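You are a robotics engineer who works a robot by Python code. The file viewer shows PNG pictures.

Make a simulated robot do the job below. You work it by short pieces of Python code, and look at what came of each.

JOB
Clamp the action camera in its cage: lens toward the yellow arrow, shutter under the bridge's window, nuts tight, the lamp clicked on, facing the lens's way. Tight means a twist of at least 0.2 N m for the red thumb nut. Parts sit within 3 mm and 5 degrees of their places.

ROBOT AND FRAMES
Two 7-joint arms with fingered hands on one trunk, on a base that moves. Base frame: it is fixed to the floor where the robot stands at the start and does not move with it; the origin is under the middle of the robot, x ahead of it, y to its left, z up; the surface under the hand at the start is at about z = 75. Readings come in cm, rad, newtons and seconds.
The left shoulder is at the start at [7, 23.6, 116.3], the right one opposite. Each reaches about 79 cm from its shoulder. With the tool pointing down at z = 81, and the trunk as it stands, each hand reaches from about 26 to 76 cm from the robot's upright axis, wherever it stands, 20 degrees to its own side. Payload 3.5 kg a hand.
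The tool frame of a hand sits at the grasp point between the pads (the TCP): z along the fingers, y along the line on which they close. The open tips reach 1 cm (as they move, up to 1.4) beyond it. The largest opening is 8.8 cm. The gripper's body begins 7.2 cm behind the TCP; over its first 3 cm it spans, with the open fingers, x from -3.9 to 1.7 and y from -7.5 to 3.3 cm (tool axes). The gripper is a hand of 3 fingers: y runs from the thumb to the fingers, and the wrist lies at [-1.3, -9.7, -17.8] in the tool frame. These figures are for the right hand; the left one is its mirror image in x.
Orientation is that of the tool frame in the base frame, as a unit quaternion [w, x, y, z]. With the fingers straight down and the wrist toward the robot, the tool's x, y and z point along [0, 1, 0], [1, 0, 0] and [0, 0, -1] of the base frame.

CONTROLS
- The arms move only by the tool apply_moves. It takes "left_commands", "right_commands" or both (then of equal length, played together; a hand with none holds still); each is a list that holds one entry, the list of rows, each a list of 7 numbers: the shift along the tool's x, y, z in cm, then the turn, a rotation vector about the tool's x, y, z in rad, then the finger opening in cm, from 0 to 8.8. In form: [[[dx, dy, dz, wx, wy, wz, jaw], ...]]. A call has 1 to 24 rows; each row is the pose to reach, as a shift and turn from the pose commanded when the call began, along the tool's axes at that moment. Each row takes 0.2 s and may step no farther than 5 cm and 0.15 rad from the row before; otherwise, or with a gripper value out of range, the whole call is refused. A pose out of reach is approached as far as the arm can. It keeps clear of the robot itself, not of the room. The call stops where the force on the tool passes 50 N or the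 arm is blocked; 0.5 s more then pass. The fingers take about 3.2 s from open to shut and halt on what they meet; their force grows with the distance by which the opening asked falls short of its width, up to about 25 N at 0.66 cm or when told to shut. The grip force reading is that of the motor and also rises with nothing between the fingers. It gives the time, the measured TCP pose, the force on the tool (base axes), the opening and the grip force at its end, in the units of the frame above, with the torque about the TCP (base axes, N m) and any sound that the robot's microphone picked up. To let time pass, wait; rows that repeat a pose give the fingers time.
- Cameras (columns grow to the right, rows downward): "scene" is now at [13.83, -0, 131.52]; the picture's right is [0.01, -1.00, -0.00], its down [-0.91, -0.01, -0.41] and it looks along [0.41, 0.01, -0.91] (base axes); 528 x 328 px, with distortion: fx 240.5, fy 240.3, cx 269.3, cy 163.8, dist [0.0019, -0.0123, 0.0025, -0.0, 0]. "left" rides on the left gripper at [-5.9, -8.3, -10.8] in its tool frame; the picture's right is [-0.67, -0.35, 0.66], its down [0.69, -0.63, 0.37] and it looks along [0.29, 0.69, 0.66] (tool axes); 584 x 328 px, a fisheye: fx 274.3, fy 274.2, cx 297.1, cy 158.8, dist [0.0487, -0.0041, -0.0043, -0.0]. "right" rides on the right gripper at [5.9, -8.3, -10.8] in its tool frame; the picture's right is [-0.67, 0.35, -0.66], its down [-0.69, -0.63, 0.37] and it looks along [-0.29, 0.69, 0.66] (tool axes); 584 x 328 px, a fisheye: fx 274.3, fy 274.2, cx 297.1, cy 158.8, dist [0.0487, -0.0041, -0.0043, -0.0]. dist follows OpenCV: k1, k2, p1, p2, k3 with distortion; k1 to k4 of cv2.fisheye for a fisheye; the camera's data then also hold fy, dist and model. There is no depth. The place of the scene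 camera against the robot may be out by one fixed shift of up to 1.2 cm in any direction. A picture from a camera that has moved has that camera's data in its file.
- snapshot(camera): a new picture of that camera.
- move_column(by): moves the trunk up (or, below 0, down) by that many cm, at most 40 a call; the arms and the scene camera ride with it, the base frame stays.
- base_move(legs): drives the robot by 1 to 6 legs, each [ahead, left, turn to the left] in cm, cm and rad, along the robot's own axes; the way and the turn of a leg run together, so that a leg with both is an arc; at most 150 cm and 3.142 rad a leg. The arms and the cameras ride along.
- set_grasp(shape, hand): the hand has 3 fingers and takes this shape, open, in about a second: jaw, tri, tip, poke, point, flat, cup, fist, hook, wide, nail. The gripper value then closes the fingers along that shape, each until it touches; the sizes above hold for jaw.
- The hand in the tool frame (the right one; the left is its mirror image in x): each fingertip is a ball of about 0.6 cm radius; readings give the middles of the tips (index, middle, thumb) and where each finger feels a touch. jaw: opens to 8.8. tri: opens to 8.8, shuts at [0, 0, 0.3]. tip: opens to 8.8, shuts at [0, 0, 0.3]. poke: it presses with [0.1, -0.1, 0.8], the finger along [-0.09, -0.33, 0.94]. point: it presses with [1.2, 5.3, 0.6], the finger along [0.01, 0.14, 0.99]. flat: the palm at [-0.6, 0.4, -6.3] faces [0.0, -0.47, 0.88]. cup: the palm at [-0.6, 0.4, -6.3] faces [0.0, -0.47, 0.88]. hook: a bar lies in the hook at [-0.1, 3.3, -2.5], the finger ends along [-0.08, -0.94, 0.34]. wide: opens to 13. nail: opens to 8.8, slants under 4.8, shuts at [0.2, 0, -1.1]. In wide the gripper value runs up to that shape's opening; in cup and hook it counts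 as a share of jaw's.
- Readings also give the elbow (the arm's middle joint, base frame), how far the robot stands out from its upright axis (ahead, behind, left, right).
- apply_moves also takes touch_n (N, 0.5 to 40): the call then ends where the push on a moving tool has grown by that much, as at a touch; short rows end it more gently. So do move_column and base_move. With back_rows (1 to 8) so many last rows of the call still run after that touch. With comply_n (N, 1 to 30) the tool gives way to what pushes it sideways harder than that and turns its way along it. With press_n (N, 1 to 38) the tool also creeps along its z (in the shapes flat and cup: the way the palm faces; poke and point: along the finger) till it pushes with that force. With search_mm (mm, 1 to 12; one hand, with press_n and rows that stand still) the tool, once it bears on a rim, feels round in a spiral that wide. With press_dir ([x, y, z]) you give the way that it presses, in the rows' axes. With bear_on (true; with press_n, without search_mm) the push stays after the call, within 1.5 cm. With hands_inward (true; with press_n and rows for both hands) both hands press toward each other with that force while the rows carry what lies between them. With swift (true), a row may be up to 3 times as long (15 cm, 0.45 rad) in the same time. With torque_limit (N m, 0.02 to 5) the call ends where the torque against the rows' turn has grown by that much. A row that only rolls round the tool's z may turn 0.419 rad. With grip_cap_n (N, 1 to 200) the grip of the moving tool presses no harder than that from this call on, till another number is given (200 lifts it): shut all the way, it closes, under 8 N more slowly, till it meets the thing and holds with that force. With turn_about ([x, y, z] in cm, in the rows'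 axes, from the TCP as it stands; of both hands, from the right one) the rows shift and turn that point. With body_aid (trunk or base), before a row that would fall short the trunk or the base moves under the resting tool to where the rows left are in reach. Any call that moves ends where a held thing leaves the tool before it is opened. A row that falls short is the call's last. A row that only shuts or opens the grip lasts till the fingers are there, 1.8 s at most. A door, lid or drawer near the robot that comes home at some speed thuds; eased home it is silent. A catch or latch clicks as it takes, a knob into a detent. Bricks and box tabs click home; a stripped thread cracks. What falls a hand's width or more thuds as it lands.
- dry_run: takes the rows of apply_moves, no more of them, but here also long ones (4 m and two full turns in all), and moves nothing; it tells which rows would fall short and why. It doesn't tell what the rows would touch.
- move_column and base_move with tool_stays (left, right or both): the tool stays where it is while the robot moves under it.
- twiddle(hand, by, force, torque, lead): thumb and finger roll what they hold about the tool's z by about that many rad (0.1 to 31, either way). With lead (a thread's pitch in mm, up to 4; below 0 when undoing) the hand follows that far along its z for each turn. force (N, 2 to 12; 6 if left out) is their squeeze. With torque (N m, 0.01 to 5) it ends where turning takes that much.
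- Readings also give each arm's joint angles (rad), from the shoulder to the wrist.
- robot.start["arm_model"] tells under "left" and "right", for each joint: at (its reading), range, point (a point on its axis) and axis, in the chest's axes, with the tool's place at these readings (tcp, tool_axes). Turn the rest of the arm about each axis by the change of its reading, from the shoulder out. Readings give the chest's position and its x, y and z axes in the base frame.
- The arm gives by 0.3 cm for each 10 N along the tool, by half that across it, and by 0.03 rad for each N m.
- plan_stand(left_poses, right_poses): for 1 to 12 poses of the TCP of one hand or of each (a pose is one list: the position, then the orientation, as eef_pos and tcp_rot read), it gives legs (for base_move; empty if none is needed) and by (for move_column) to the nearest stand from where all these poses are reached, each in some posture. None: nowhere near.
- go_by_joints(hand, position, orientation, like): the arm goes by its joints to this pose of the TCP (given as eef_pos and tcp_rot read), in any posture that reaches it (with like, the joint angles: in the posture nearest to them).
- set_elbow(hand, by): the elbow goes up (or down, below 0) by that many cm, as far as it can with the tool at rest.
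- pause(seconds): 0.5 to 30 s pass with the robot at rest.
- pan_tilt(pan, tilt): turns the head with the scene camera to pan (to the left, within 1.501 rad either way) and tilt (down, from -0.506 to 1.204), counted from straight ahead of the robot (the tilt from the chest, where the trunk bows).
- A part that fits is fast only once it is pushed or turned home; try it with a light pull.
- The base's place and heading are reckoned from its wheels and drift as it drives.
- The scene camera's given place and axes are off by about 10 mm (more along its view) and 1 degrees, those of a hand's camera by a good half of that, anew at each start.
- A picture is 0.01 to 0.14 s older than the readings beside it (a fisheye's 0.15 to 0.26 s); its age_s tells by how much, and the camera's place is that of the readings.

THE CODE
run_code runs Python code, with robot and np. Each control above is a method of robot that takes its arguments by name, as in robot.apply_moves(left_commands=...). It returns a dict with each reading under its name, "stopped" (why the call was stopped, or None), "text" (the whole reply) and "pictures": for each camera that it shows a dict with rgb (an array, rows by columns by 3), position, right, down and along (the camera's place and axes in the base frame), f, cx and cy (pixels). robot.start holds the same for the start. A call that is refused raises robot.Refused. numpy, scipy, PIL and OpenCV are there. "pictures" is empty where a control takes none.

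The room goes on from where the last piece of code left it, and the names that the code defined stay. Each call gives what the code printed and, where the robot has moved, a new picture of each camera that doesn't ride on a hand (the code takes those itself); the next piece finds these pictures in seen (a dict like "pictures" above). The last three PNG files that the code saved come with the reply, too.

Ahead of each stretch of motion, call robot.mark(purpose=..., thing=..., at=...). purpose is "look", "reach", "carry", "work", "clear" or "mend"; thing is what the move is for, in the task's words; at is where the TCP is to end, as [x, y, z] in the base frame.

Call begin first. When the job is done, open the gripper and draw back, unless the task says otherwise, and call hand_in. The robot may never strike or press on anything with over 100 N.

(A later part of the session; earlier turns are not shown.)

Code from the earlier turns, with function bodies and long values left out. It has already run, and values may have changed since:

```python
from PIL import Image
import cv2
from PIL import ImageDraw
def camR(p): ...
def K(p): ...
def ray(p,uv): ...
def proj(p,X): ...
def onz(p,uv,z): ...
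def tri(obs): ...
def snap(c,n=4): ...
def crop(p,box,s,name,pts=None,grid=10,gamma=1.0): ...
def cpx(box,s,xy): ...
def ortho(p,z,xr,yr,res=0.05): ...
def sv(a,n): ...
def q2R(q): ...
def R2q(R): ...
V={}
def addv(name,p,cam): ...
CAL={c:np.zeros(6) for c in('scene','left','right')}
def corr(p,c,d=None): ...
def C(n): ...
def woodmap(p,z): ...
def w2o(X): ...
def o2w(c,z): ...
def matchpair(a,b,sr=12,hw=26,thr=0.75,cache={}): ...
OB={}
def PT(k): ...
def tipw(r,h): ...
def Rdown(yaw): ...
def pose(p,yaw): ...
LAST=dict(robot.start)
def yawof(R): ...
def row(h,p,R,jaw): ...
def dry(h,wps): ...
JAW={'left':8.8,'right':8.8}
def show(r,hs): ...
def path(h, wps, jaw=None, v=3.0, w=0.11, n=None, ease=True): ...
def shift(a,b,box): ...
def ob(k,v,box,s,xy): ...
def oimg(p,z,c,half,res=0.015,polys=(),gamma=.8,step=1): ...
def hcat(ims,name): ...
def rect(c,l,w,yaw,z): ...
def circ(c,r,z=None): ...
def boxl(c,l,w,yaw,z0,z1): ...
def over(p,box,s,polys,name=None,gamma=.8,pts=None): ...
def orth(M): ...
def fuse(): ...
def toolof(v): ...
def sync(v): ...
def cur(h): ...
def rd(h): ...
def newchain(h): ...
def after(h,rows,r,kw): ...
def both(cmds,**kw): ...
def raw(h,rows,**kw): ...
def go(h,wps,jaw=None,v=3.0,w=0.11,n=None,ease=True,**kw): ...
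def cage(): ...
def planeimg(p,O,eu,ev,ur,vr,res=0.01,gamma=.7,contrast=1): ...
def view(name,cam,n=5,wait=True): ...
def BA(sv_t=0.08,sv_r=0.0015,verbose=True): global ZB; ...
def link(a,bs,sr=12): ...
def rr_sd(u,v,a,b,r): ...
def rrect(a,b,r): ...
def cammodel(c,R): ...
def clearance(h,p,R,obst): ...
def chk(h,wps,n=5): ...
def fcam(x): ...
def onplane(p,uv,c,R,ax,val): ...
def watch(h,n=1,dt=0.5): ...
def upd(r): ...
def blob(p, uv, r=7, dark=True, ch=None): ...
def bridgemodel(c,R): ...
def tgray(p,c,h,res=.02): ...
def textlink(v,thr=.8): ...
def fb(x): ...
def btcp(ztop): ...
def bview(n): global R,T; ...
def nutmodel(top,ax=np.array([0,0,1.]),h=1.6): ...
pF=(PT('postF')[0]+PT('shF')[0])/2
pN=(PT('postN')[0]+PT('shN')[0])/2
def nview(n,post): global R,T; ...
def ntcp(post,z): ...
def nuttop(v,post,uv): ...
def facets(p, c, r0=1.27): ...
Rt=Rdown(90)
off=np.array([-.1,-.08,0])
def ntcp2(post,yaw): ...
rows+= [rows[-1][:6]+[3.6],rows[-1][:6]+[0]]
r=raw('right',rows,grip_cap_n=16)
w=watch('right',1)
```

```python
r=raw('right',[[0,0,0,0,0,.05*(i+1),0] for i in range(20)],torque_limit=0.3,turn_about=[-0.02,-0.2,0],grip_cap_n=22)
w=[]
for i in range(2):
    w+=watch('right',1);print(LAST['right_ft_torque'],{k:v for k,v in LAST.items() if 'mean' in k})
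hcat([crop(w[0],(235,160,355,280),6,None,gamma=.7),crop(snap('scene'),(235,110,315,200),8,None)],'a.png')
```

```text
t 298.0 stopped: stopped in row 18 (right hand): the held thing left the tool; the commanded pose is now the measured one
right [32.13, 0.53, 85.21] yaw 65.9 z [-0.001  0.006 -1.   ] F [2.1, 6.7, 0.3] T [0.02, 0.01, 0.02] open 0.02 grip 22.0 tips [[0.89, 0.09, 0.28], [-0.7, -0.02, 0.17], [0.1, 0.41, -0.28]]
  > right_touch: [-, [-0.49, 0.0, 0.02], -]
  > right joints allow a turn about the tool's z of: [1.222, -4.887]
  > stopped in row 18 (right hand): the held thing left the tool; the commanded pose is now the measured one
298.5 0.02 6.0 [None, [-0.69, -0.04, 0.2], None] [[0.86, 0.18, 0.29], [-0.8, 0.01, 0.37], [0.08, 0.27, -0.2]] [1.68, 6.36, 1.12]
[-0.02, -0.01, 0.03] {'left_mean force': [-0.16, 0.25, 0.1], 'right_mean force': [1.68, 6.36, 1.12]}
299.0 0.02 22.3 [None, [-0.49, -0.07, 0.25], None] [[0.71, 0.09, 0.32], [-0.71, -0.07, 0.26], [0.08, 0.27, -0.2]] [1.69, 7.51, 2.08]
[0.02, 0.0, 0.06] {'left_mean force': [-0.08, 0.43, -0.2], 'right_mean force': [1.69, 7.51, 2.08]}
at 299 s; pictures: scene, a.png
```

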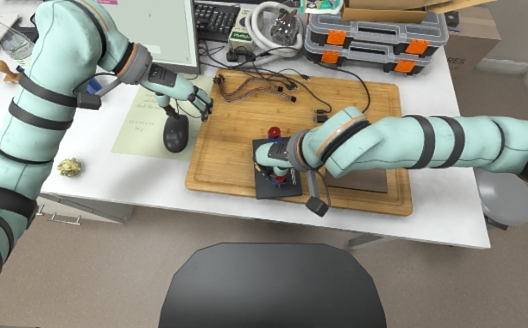

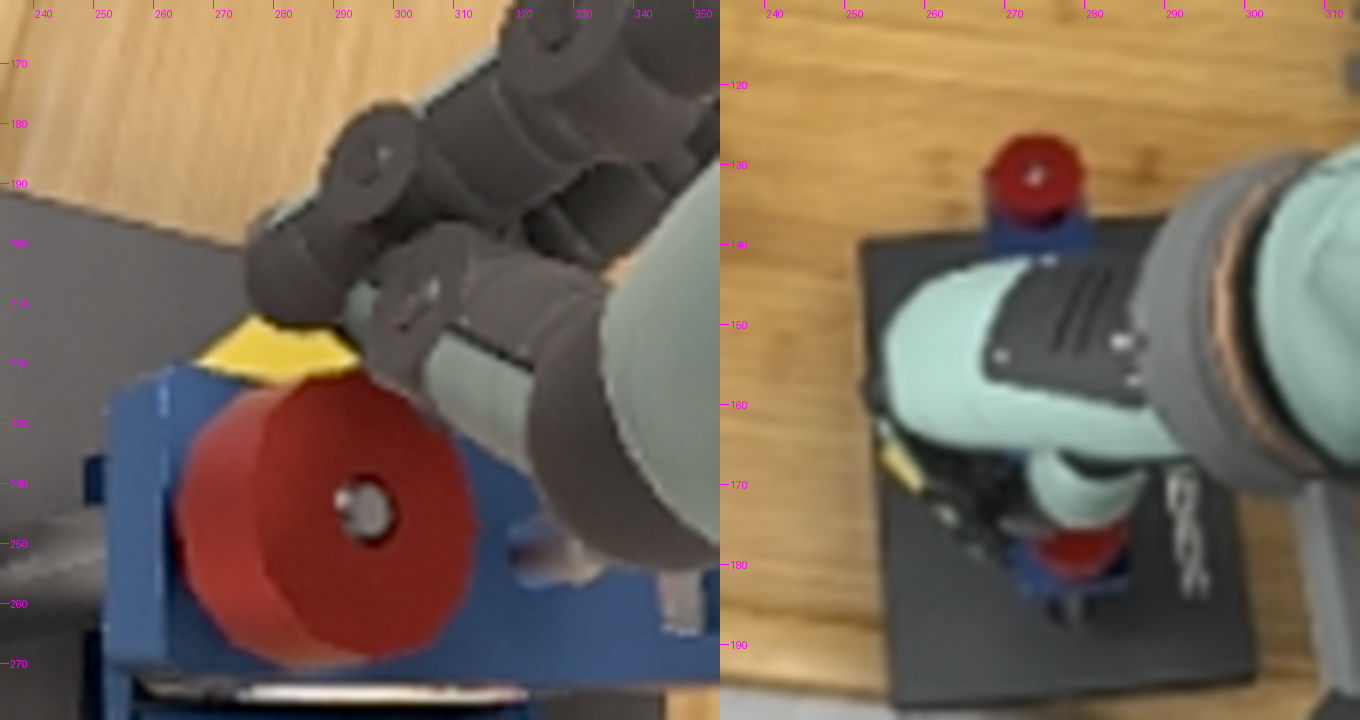

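```python
T,R=cur('right')
robot.mark(purpose='mend',thing='red thumb nut',at=[32,-1.2,87.2])
rows=path('right',[(T+[.2,.7,.5],R),(T+[.2,.6,2.2],72),([32.1,-1.0,87.6],100)],v=.8,w=.1)
for i,q in enumerate(rows): q[6]=0.3 if i<4 else 4.4
print(np.array(rows).round(2))
r=raw('right',rows,grip_cap_n=6)
view('R18','right');view('S18','scene',wait=False);view('L18','left',wait=False)
link('R18',['R3','L6','L15','R15','L10','L2']);link('S18',['S0']);link('L18',['L15','L16']);BA();sync('R18')
over(C('R18'),(150,120,400,328),5,[],'a.png',pts=[pN])
over(C('S18'),(235,110,315,200),12,[],'b.png',pts=[pN,pF])
over(C('L18'),(240,0,430,175),7,[],'c.png',pts=[pN,pF])
```

```text
[[ 0.07  0.48 -0.21  0.    0.    0.    0.3 ]
 [ 0.1   0.72 -0.61  0.   -0.   -0.    0.3 ]
 [ 0.1   0.7  -1.43  0.   -0.   -0.03  0.3 ]
 [ 0.07  0.65 -2.16  0.01 -0.   -0.1   0.3 ]
 [ 0.03  0.53 -2.26  0.01 -0.   -0.17  4.4 ]
 [-0.06  0.25 -2.32  0.01 -0.   -0.25  4.4 ]
 [-0.19 -0.14 -2.36  0.01 -0.   -0.34  4.4 ]
 [-0.33 -0.59 -2.39  0.01 -0.   -0.44  4.4 ]
 [-0.47 -1.03 -2.4   0.01 -0.   -0.52  4.4 ]
 [-0.59 -1.4  -2.4   0.01 -0.   -0.6   4.4 ]]
t 301.4 stopped: None
right [32.0, -1.25, 87.47] yaw 100.0 z [-0.001  0.006 -1.   ] F [-0.8, 0.2, 0.1] T [-0.02, 0.04, -0.02] open 4.26 grip 0.1 tips [[0.69, 2.82, 0.36], [-0.66, 2.8, 0.28], [0.11, -2.83, 0.19]]
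  > right joints allow a turn about the tool's z of: [1.571, -4.363]
  est [32.1 -1.  87.6] reading-est [-0.1  -0.25 -0.13]
R18 cam-derived tcp [32.031 -1.418 87.479] read [32.   -1.23 87.48] F [0.23, 0.22, 0.03] open 4.26 0.0
L18 cam-derived tcp [42.537 16.474 89.983] read [42.41 16.52 90.15] F [0.03, 0.14, 0.1] open 3.97 0.0
R18 R3 1; R18 L6 5; R18 L15 4; R18 R15 2; R18 L10 1; R18 L2 6; 
S18 S0 33; 
L18 L15 22; L18 L16 22; 
scene [0.074 0.059 1.796] [-0.529 -0.26   0.295] sd [0.122 0.129 0.105]
left [-0.167  0.157 -0.825] [ 0.304 -0.203  0.038] sd [0.042 0.04  0.063]
right [-0.322 -0.242 -0.138] [0.086 0.361 0.033] sd [0.052 0.046 0.052]
ZB 76.78 0.06 rms [(2118, 1.03, 0.17), (660, 0.35, 0.18), (12, 0.55, 0.58), (306, 0.42, 0.21)]
{'R12': [-0.06, 0.0, -0.07], 'R13': [0.01, -0.01, 0.03], 'R14': [-0.02, -0.05, 0.05], 'R15': [-0.01, -0.01, 0.03], 'R16': [-0.0, -0.05, -0.03], 'R17': [0.03, -0.03, -0.03], 'R18': [0.01, 0.06, -0.01], 'S18': [-0.01, 0.0, -0.0], 'L18': [0.03, 0.01, -0.01]}
sync right [32.064 -1.358 87.466] yaw 99.89 [-0.001  0.004 -1.   ]
at 302 s; pictures: scene, a.png, b.png, c.png
```

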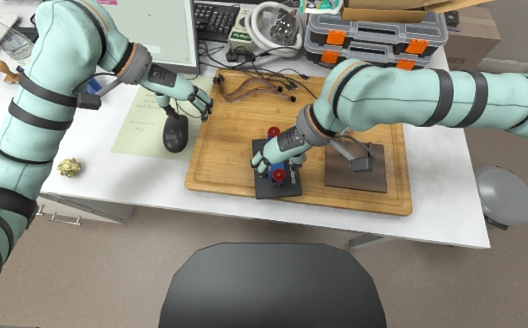

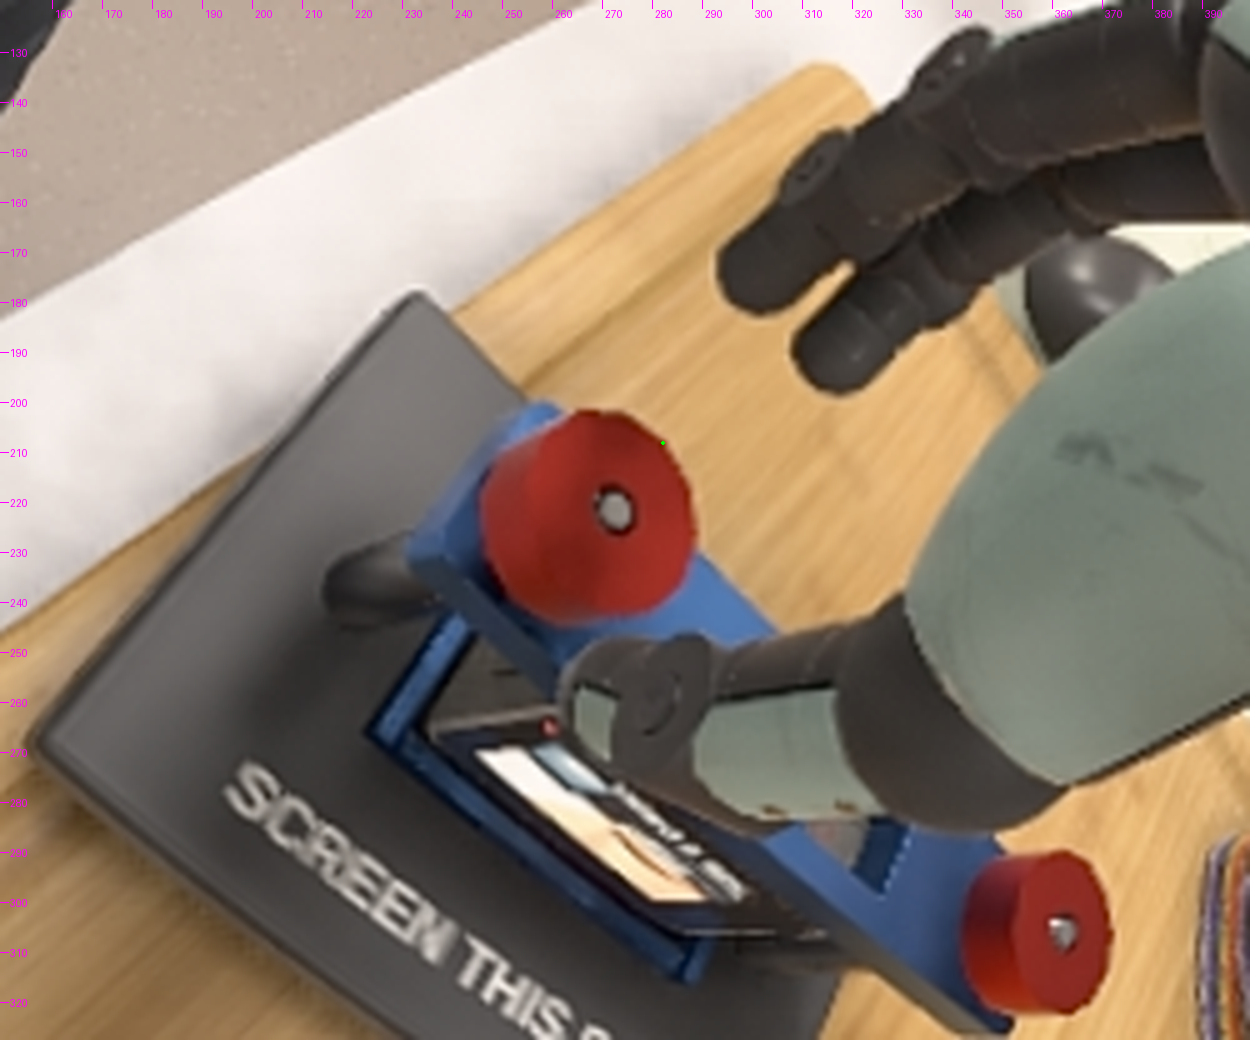

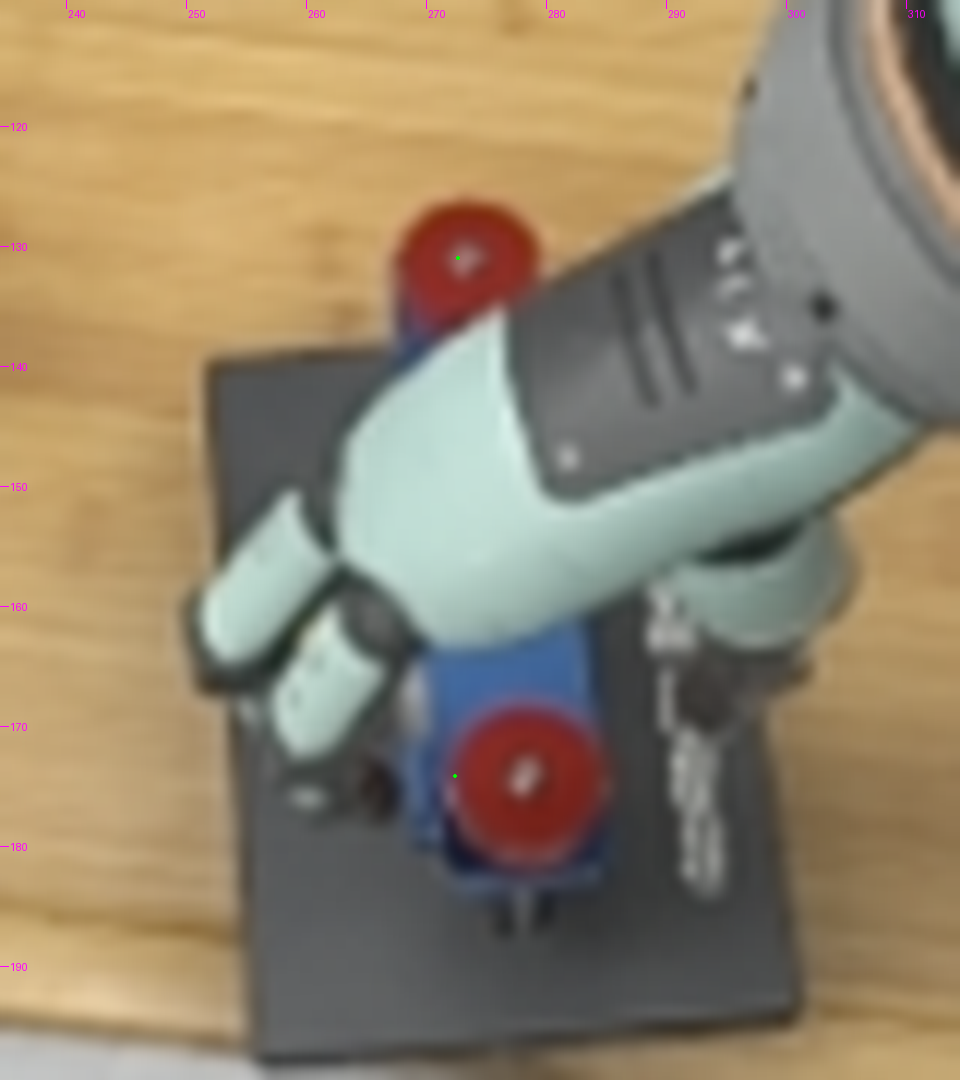

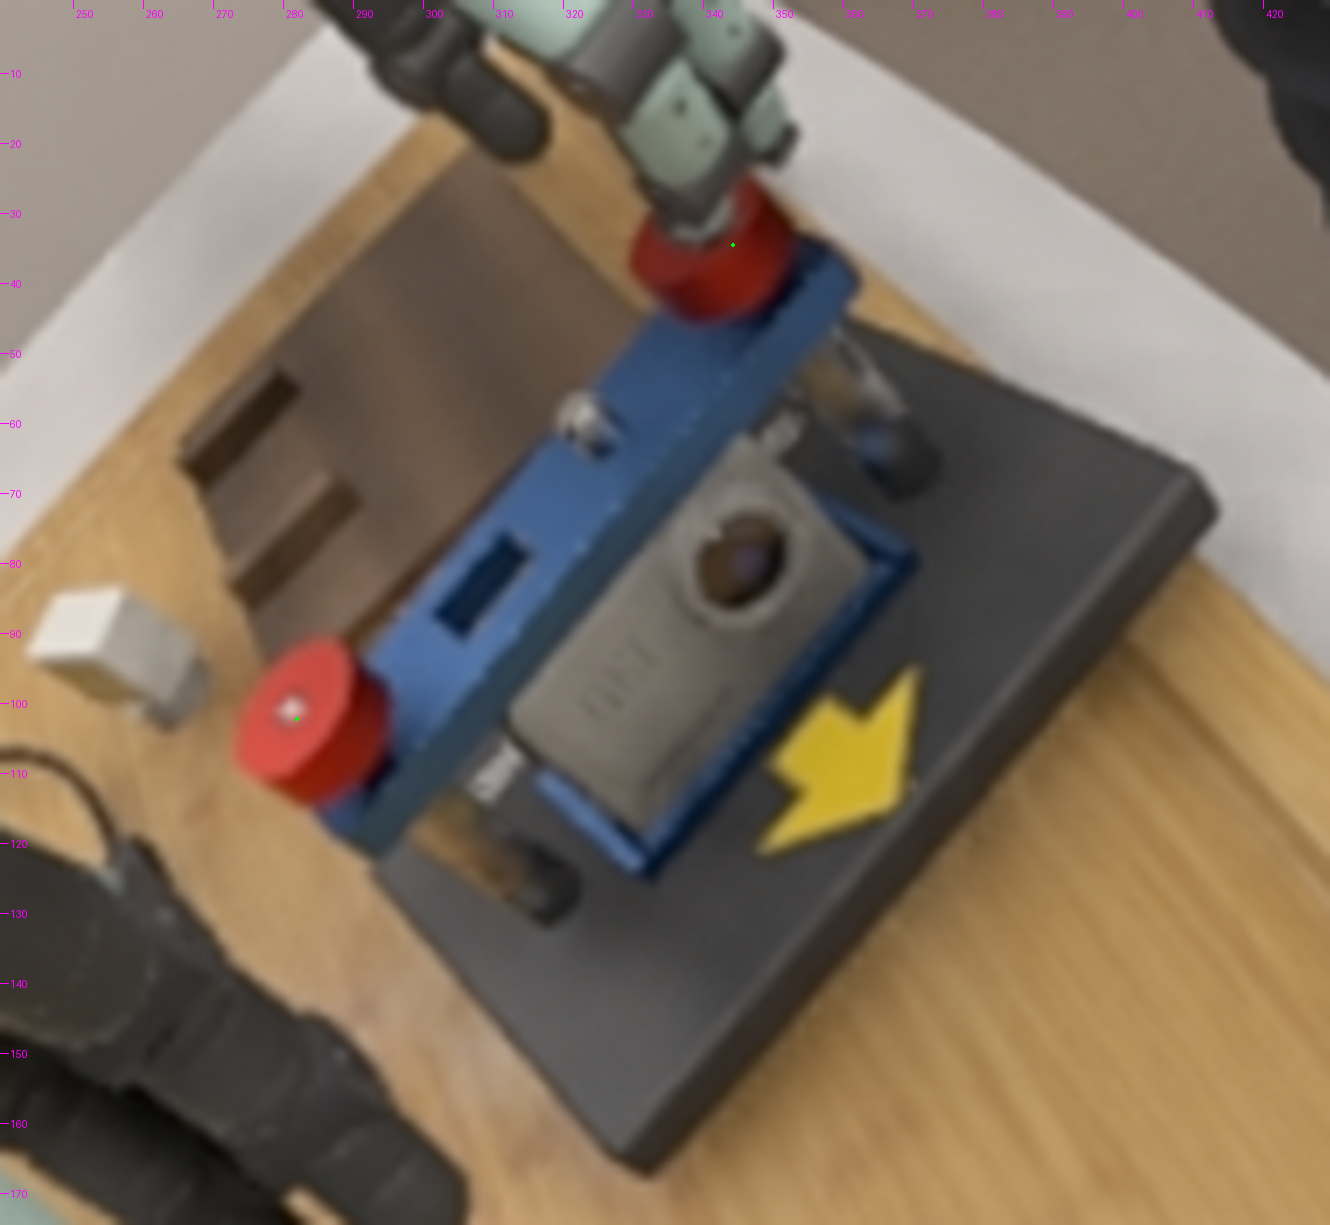

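```python
b18=(150,120,400,328);bs=(235,110,315,200);bl=(240,0,430,175)
ob('pN2','R18',b18,5,(615,510));ob('pN2','S18',bs,12,(526,777));ob('pF2','R18',b18,5,(1062,933));ob('pF2','S18',bs,12,(466,260));ob('pF2','L18',bl,7,(292,709))
print(PT('pN2'),PT('pF2'))
pN2=onz(C('R18'),OB['pN2']['R18'],85.25);pF2=onz(C('R18'),OB['pF2']['R18'],85.25);print(pN2,pF2)
off=np.array([-.02,-.22,0])
def ntcp2(post,yaw): return np.r_[post[:2],84.88]-Rdown(yaw)@off
robot.mark(purpose='work',thing='red thumb nut',at=[float(a) for a in ntcp2(pN2,110)])
rows=path('right',[(ntcp2(pN2,115),115)],n=5,jaw=4.0);rows+=[rows[-1][:6]+[0]]
r=raw('right',rows,grip_cap_n=15)
def tq(n=3):
    o=[]
    for i in range(n):
        upd(robot.pause(seconds=0.5));o.append(LAST['right_ft_torque'])
    print('Tz',[a[2] for a in o],'mean',np.mean(o,0),'F',LAST['right_mean force'],'open',LAST['right_opening'],'grip',LAST['right_finger_force'],'touch',LAST.get('right_touch'),'tips',LAST['right_fingertips'])
    return snap('right',3)
w0=tq(1)
r=raw('right',[[0,0,0,0,0,.04*(i+1),0] for i in range(4)],torque_limit=0.28,turn_about=list(off))
w1=tq(2)
hcat([crop(p,(245,165,345,265),8,None,gamma=.7) for p in(w0,w1)],'a.png')
```

```text
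(array([32.042, -1.146, 85.063]), [array([-0.4, -0.3]), array([-0. , -0.1])]) (array([41.968, -0.204, 85.172]), [array([ 0.4, -1. ]), array([ 0.4, -0.1]), array([0.2, 0.3])])
[32.005 -1.274 85.25 ] [41.878 -0.357 85.25 ]
t 305.0 stopped: None
right [31.69, -0.88, 84.97] yaw 115.0 z [ 0.  0. -1.] F [-0.8, 0.4, -0.3] T [0.01, 0.01, 0.02] open 1.69 grip 10.3 tips [[0.83, 1.25, 0.39], [-0.8, 1.17, 0.34], [-0.01, -1.7, 0.22]]
  > right_touch: [[0.48, 0.9, 0.29], [-0.49, 0.98, 0.31], [0.04, -1.42, 0.27]]
  > right joints allow a turn about the tool's z of: [2.269, -4.014]
  est [31.894 -1.083 84.88 ] reading-est [-0.204  0.203  0.09 ]
Tz [-0.01] mean [ 0.02  0.01 -0.01] F [-0.52, 0.2, 0.22] open 1.64 grip 11.0 touch [[0.41, 0.88, 0.32], [-0.51, 1.02, 0.3], [0.03, -1.45, 0.23]] tips [[0.83, 1.25, 0.39], [-0.8, 1.17, 0.34], [-0.01, -1.7, 0.22]]
t 306.7 stopped: None
right [31.73, -0.88, 84.94] yaw 106.1 z [-0.002 -0.002 -1.   ] F [-2.3, -0.7, 0.1] T [0.03, 0.0, 0.05] open 1.7 grip 15.6 tips [[0.75, 1.16, 0.26], [-0.8, 1.17, 0.34], [-0.22, -1.86, 0.24]]
  > right_touch: [[0.66, 0.92, 0.26], [-0.65, 0.9, 0.25], [-0.07, -1.45, 0.17]]
  > right joints allow a turn about the tool's z of: [1.92, -4.189]
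Tz [0.02, 0.04] mean [-0.005  0.005  0.03 ] F [-1.07, -0.9, 0.35] open 1.67 grip 15.2 touch [[0.58, 0.9, 0.25], [-0.61, 0.9, 0.27], [-0.08, -1.39, 0.27]] tips [[0.75, 1.16, 0.26], [-0.8, 1.17, 0.34], [-0.22, -1.86, 0.24]]
at 308 s; pictures: scene, a.png
```

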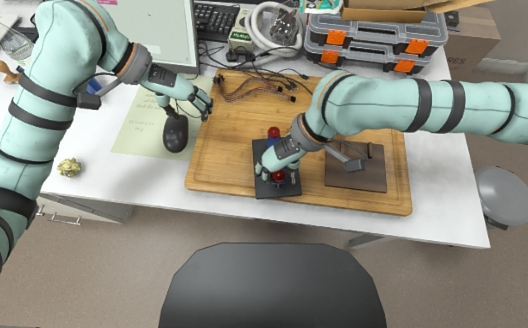

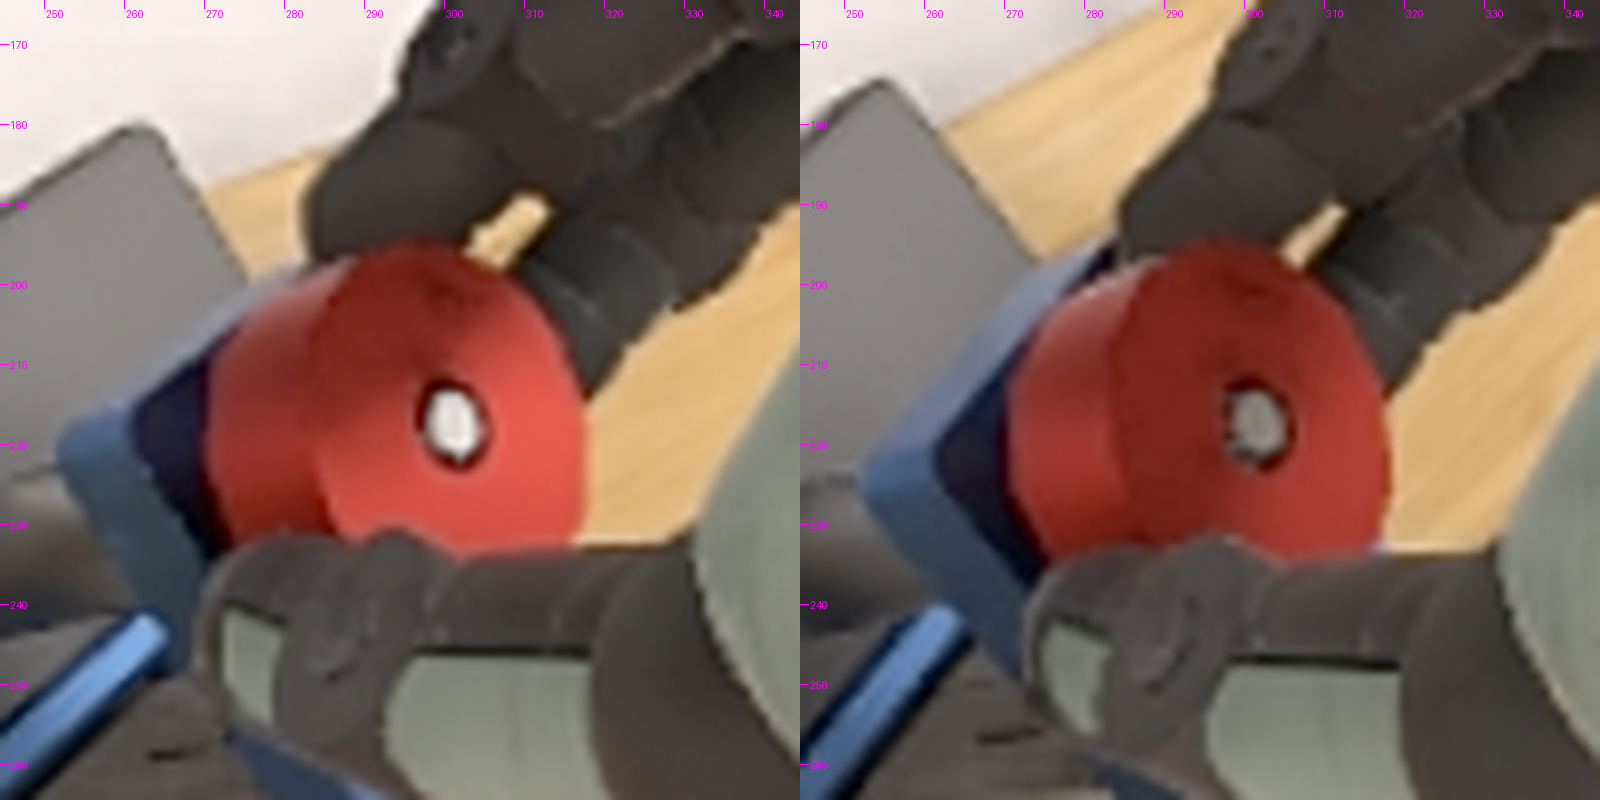

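```python
def phase(p,uv=None,z=85.3,name=None,cam='right'):
    q=corr(p,CAL[cam]) if 'cam' not in p else p
    c=onz(q,np.array(uv,float),z)
    a=facets(q,c);red=a[...,0]-a[...,1]*1.0
    a=cv2.GaussianBlur(a,(0,0),1.5);gr=np.linalg.norm(np.diff(np.log(a+8),axis=1),axis=2)[:,12:46]
    rs=np.arange(1.0,1.6,.01)[12:46];w=gr**4;r=(w*rs).sum(1)/w.sum(1);t=np.radians(np.arange(0,360,2))
    im=Image.fromarray((np.clip(facets(q,c).transpose(1,0,2)/255,0,1)**.6*255).astype(np.uint8)).resize((1440,240),Image.BICUBIC);d=ImageDraw.Draw(im)
    for k in range(0,360,30): d.text((k*4+6,0),str(k),fill=(0,255,0));d.line([k*4+4,0,k*4+4,70],fill=(0,255,0))
    from scipy.ndimage import gaussian_filter1d
    res=r-gaussian_filter1d(r,7,mode='wrap');ok=gaussian_filter1d(res**2,5,mode='wrap')<.025**2
    zc=(res*ok*np.exp(12j*t)).sum()/ok.sum()
    print(name,'vertex at %.1f deg, amp %.3f, n %d'%(np.degrees(np.angle(zc))/12%30,2*abs(zc),ok.sum()));return im
def vcat(ims,name):
    o=Image.new('RGB',(max(i.width for i in ims),sum(i.height for i in ims)));y=0
    for i in ims:o.paste(i,(0,y));y+=i.height
    o.save(name)
vcat([phase(C('R17'),(299.985,213.209),name='R17'),phase(C('R18'),OB['pN2']['R18'],name='R18'),phase(w0,cpx((245,165),8,(453,425)),name='w0'),phase(w1,cpx((245,165),8,(457,423)),name='w1')],'a.png')
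```

```text
R17 vertex at 13.7 deg, amp 0.010, n 133
R18 vertex at 3.2 deg, amp 0.010, n 144
w0 vertex at 4.9 deg, amp 0.007, n 57
w1 vertex at 5.9 deg, amp 0.006, n 94
at 308 s; pictures: a.png
```

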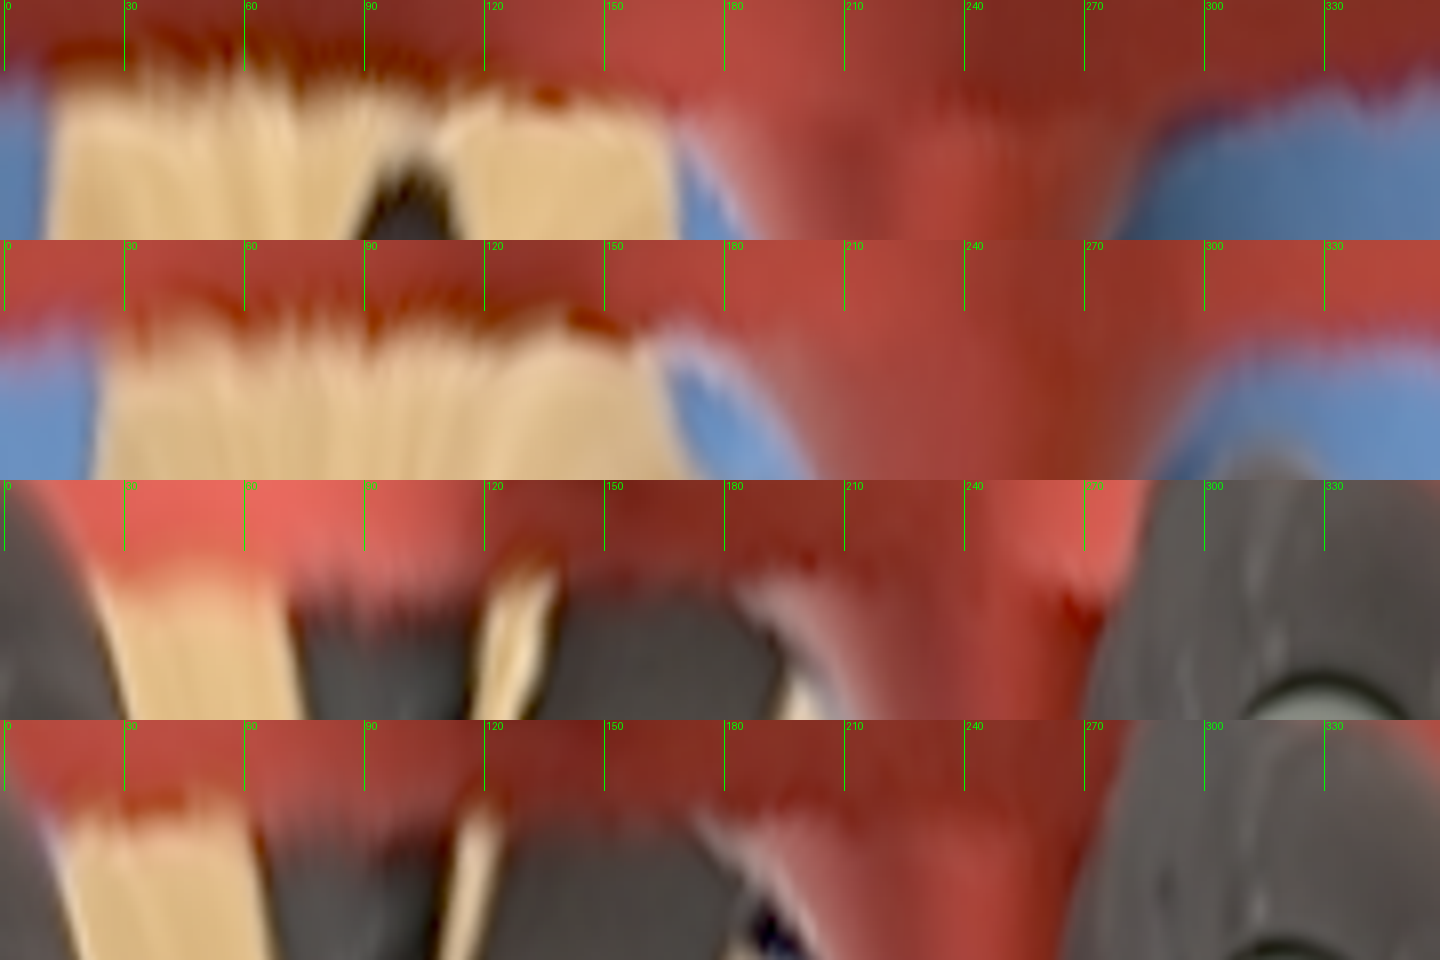

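```python
r=raw('right',[[0,0,0,0,0,.05*(i+1),0] for i in range(4)],torque_limit=0.28,turn_about=list(off))
w2=tq(2)
hcat([crop(p,(255,175,330,255),11,None,gamma=.7) for p in(w1,w2)],'a.png')
phase(w2,blob(w2,(301.5,217.5),r=9)[0],name='w2');
```

```text
t 309.2 stopped: None
right [31.82, -0.94, 84.89] yaw 94.7 z [-0.004 -0.004 -1.   ] F [-0.2, 0.0, 0.4] T [0.04, 0.0, 0.14] open 1.62 grip 15.0 tips [[0.75, 1.16, 0.26], [-0.69, 1.16, 0.34], [-0.33, -1.76, 0.23]]
  > right_touch: [[0.61, 0.82, 0.29], [-0.51, 0.91, 0.26], [-0.25, -1.42, 0.19]]
  > right joints allow a turn about the tool's z of: [1.92, -4.363]
Tz [0.18, 0.2] mean [0.035 0.03  0.19 ] F [1.13, -0.23, 0.15] open 1.6 grip 15.2 touch [[0.66, 0.84, 0.24], [-0.61, 0.9, 0.34], [-0.16, -1.52, 0.22]] tips [[0.75, 1.16, 0.26], [-0.69, 1.16, 0.34], [-0.33, -1.76, 0.23]]
w2 vertex at 0.3 deg, amp 0.002, n 46
at 310 s; pictures: scene, a.png
```

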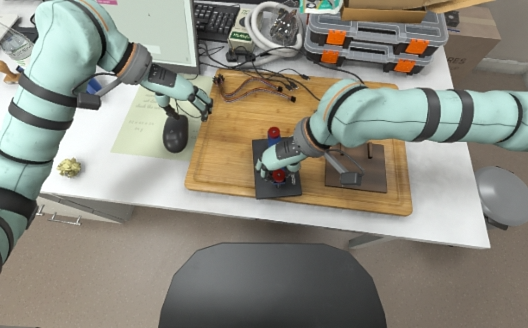

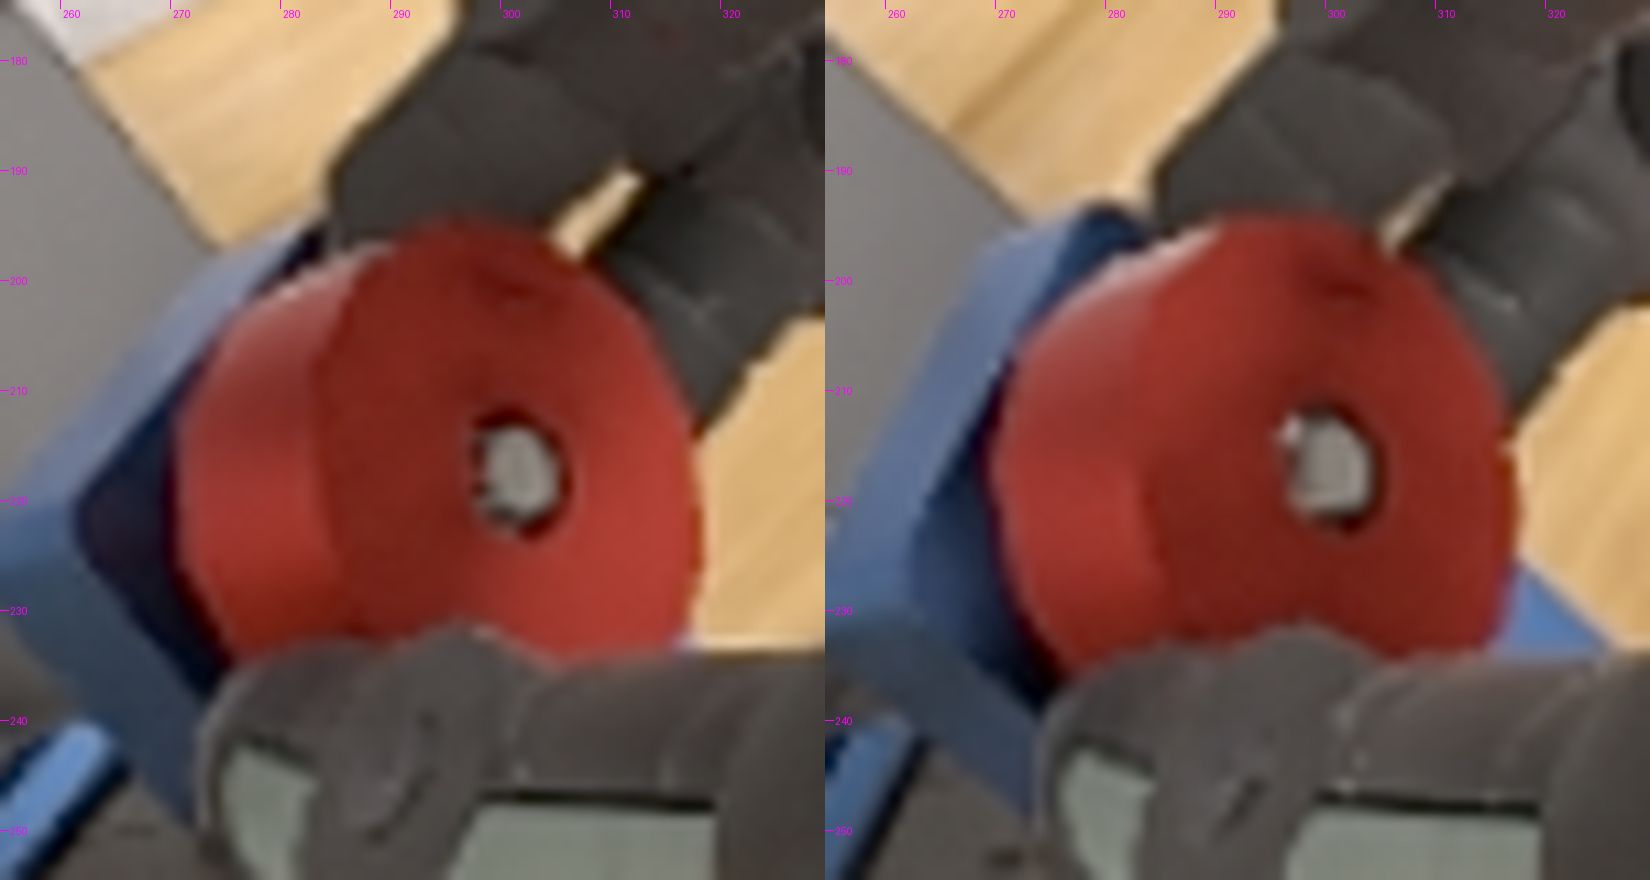

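```python
r=raw('right',[[0,0,0,0,0,0,0]]+[[0,0,0,0,0,.05*(i+1),0] for i in range(3)],torque_limit=0.15,turn_about=list(off),grip_cap_n=20)
w3=tq(2)
hcat([crop(p,(255,175,330,255),11,None,gamma=.7) for p in(w2,w3)],'a.png')
```

```text
t 311.4 stopped: None
right [32.01, -1.08, 84.85] yaw 86.6 z [ 0.002 -0.004 -1.   ] F [2.0, -1.4, -1.0] T [0.03, 0.03, 0.35] open 1.42 grip 19.7 tips [[0.75, 1.16, 0.26], [-0.69, 1.16, 0.34], [-0.26, -1.77, 0.15]]
  > right_touch: [[0.62, 0.89, 0.32], [-0.61, 0.99, 0.31], [-0.21, -1.32, 0.13]]
  > right joints allow a turn about the tool's z of: [1.571, -4.538]
Tz [0.33, 0.29] mean [ 0.005 -0.005  0.31 ] F [1.34, -1.41, 0.42] open 1.42 grip 19.8 touch [[0.65, 0.92, 0.29], [-0.57, 0.9, 0.29], [-0.1, -1.4, 0.22]] tips [[0.75, 1.16, 0.26], [-0.69, 1.16, 0.34], [-0.26, -1.77, 0.15]]
at 312 s; pictures: scene, a.png
```

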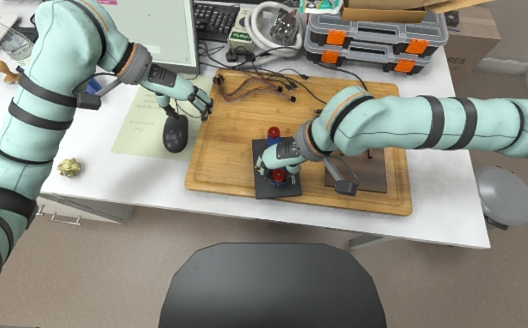

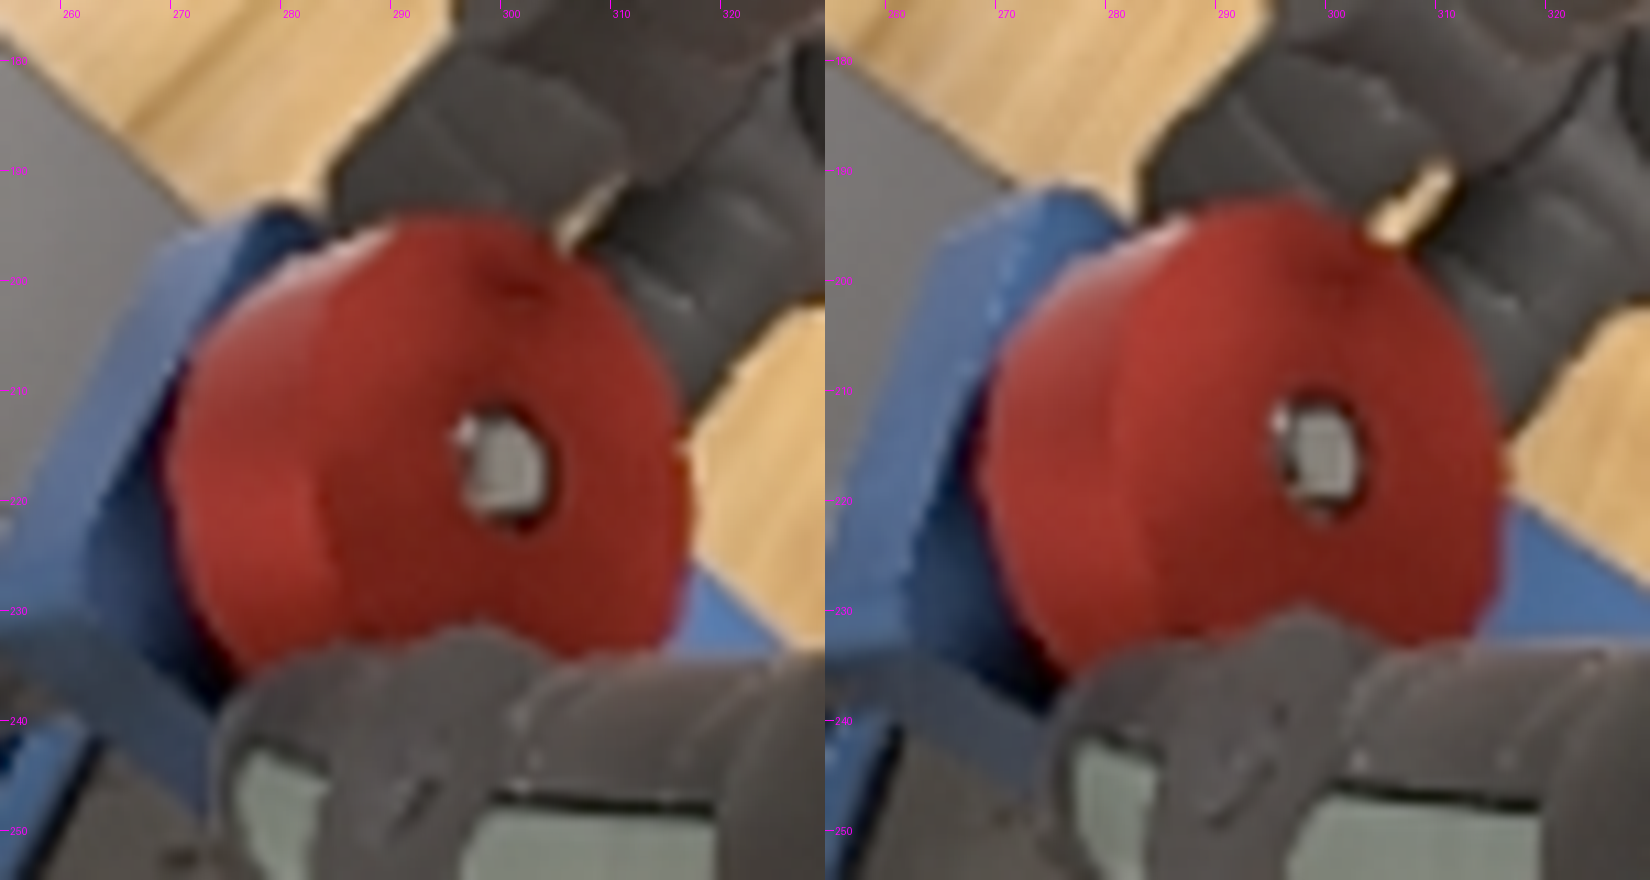

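```python
robot.mark(purpose='clear',thing='red thumb nut',at=[32,-1.1,87.3])
r=raw('right',[[0,0,0,0,0,0,4.2]])
view('R19','right');link('R19',['R18','L6','L15','R15','L2']);BA(verbose=False);sync('R19');print(LAST['right_ft_torque'])
hcat([crop(p,(255,175,330,255),11,None,gamma=.7) for p in(w3,V['R19'])],'a.png')
crop(V['R19'],(150,120,400,328),5,'b.png',gamma=.8)
s19=snap('scene');l19=snap('left');print(shift(V['S18'],s19,(248,180,305,205)),shift(V['S18'],s19,(200,90,250,200)),shift(V['L18'],l19,(300,85,400,165)))
```

```text
t 313.7 stopped: None
right [31.99, -1.1, 84.87] yaw 86.0 z [-0.002  0.    -1.   ] F [-0.2, 0.4, 0.4] T [-0.01, -0.05, 0.01] open 4.03 grip 0.0 tips [[0.86, 2.69, 0.25], [-0.7, 2.55, 0.41], [-0.15, -2.78, 0.14]]
  > left_mean force: [-0.13, -0.08, 0.19]
  > right_mean force: [0.84, -0.3, -0.8]
  > right joints allow a turn about the tool's z of: [1.571, -4.538]
  est [32.01 -1.08 84.85] reading-est [-0.02 -0.02  0.02]
R19 cam-derived tcp [31.961 -1.173 84.906] read [31.99 -1.11 84.87] F [-0.07, -0.14, -0.02] open 4.13 0.1
R19 R18 1; R19 L6 3; R19 L15 2; R19 R15 2; R19 L2 5; 
sync right [32.003 -1.031 84.943] yaw 85.80 [-0.002 -0.002 -1.   ]
[-0.01, -0.02, -0.02]
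[-0.047 -0.033] [ 0.008 -0.013] [0.039 0.065]
at 314 s; pictures: scene, a.png, b.png
```

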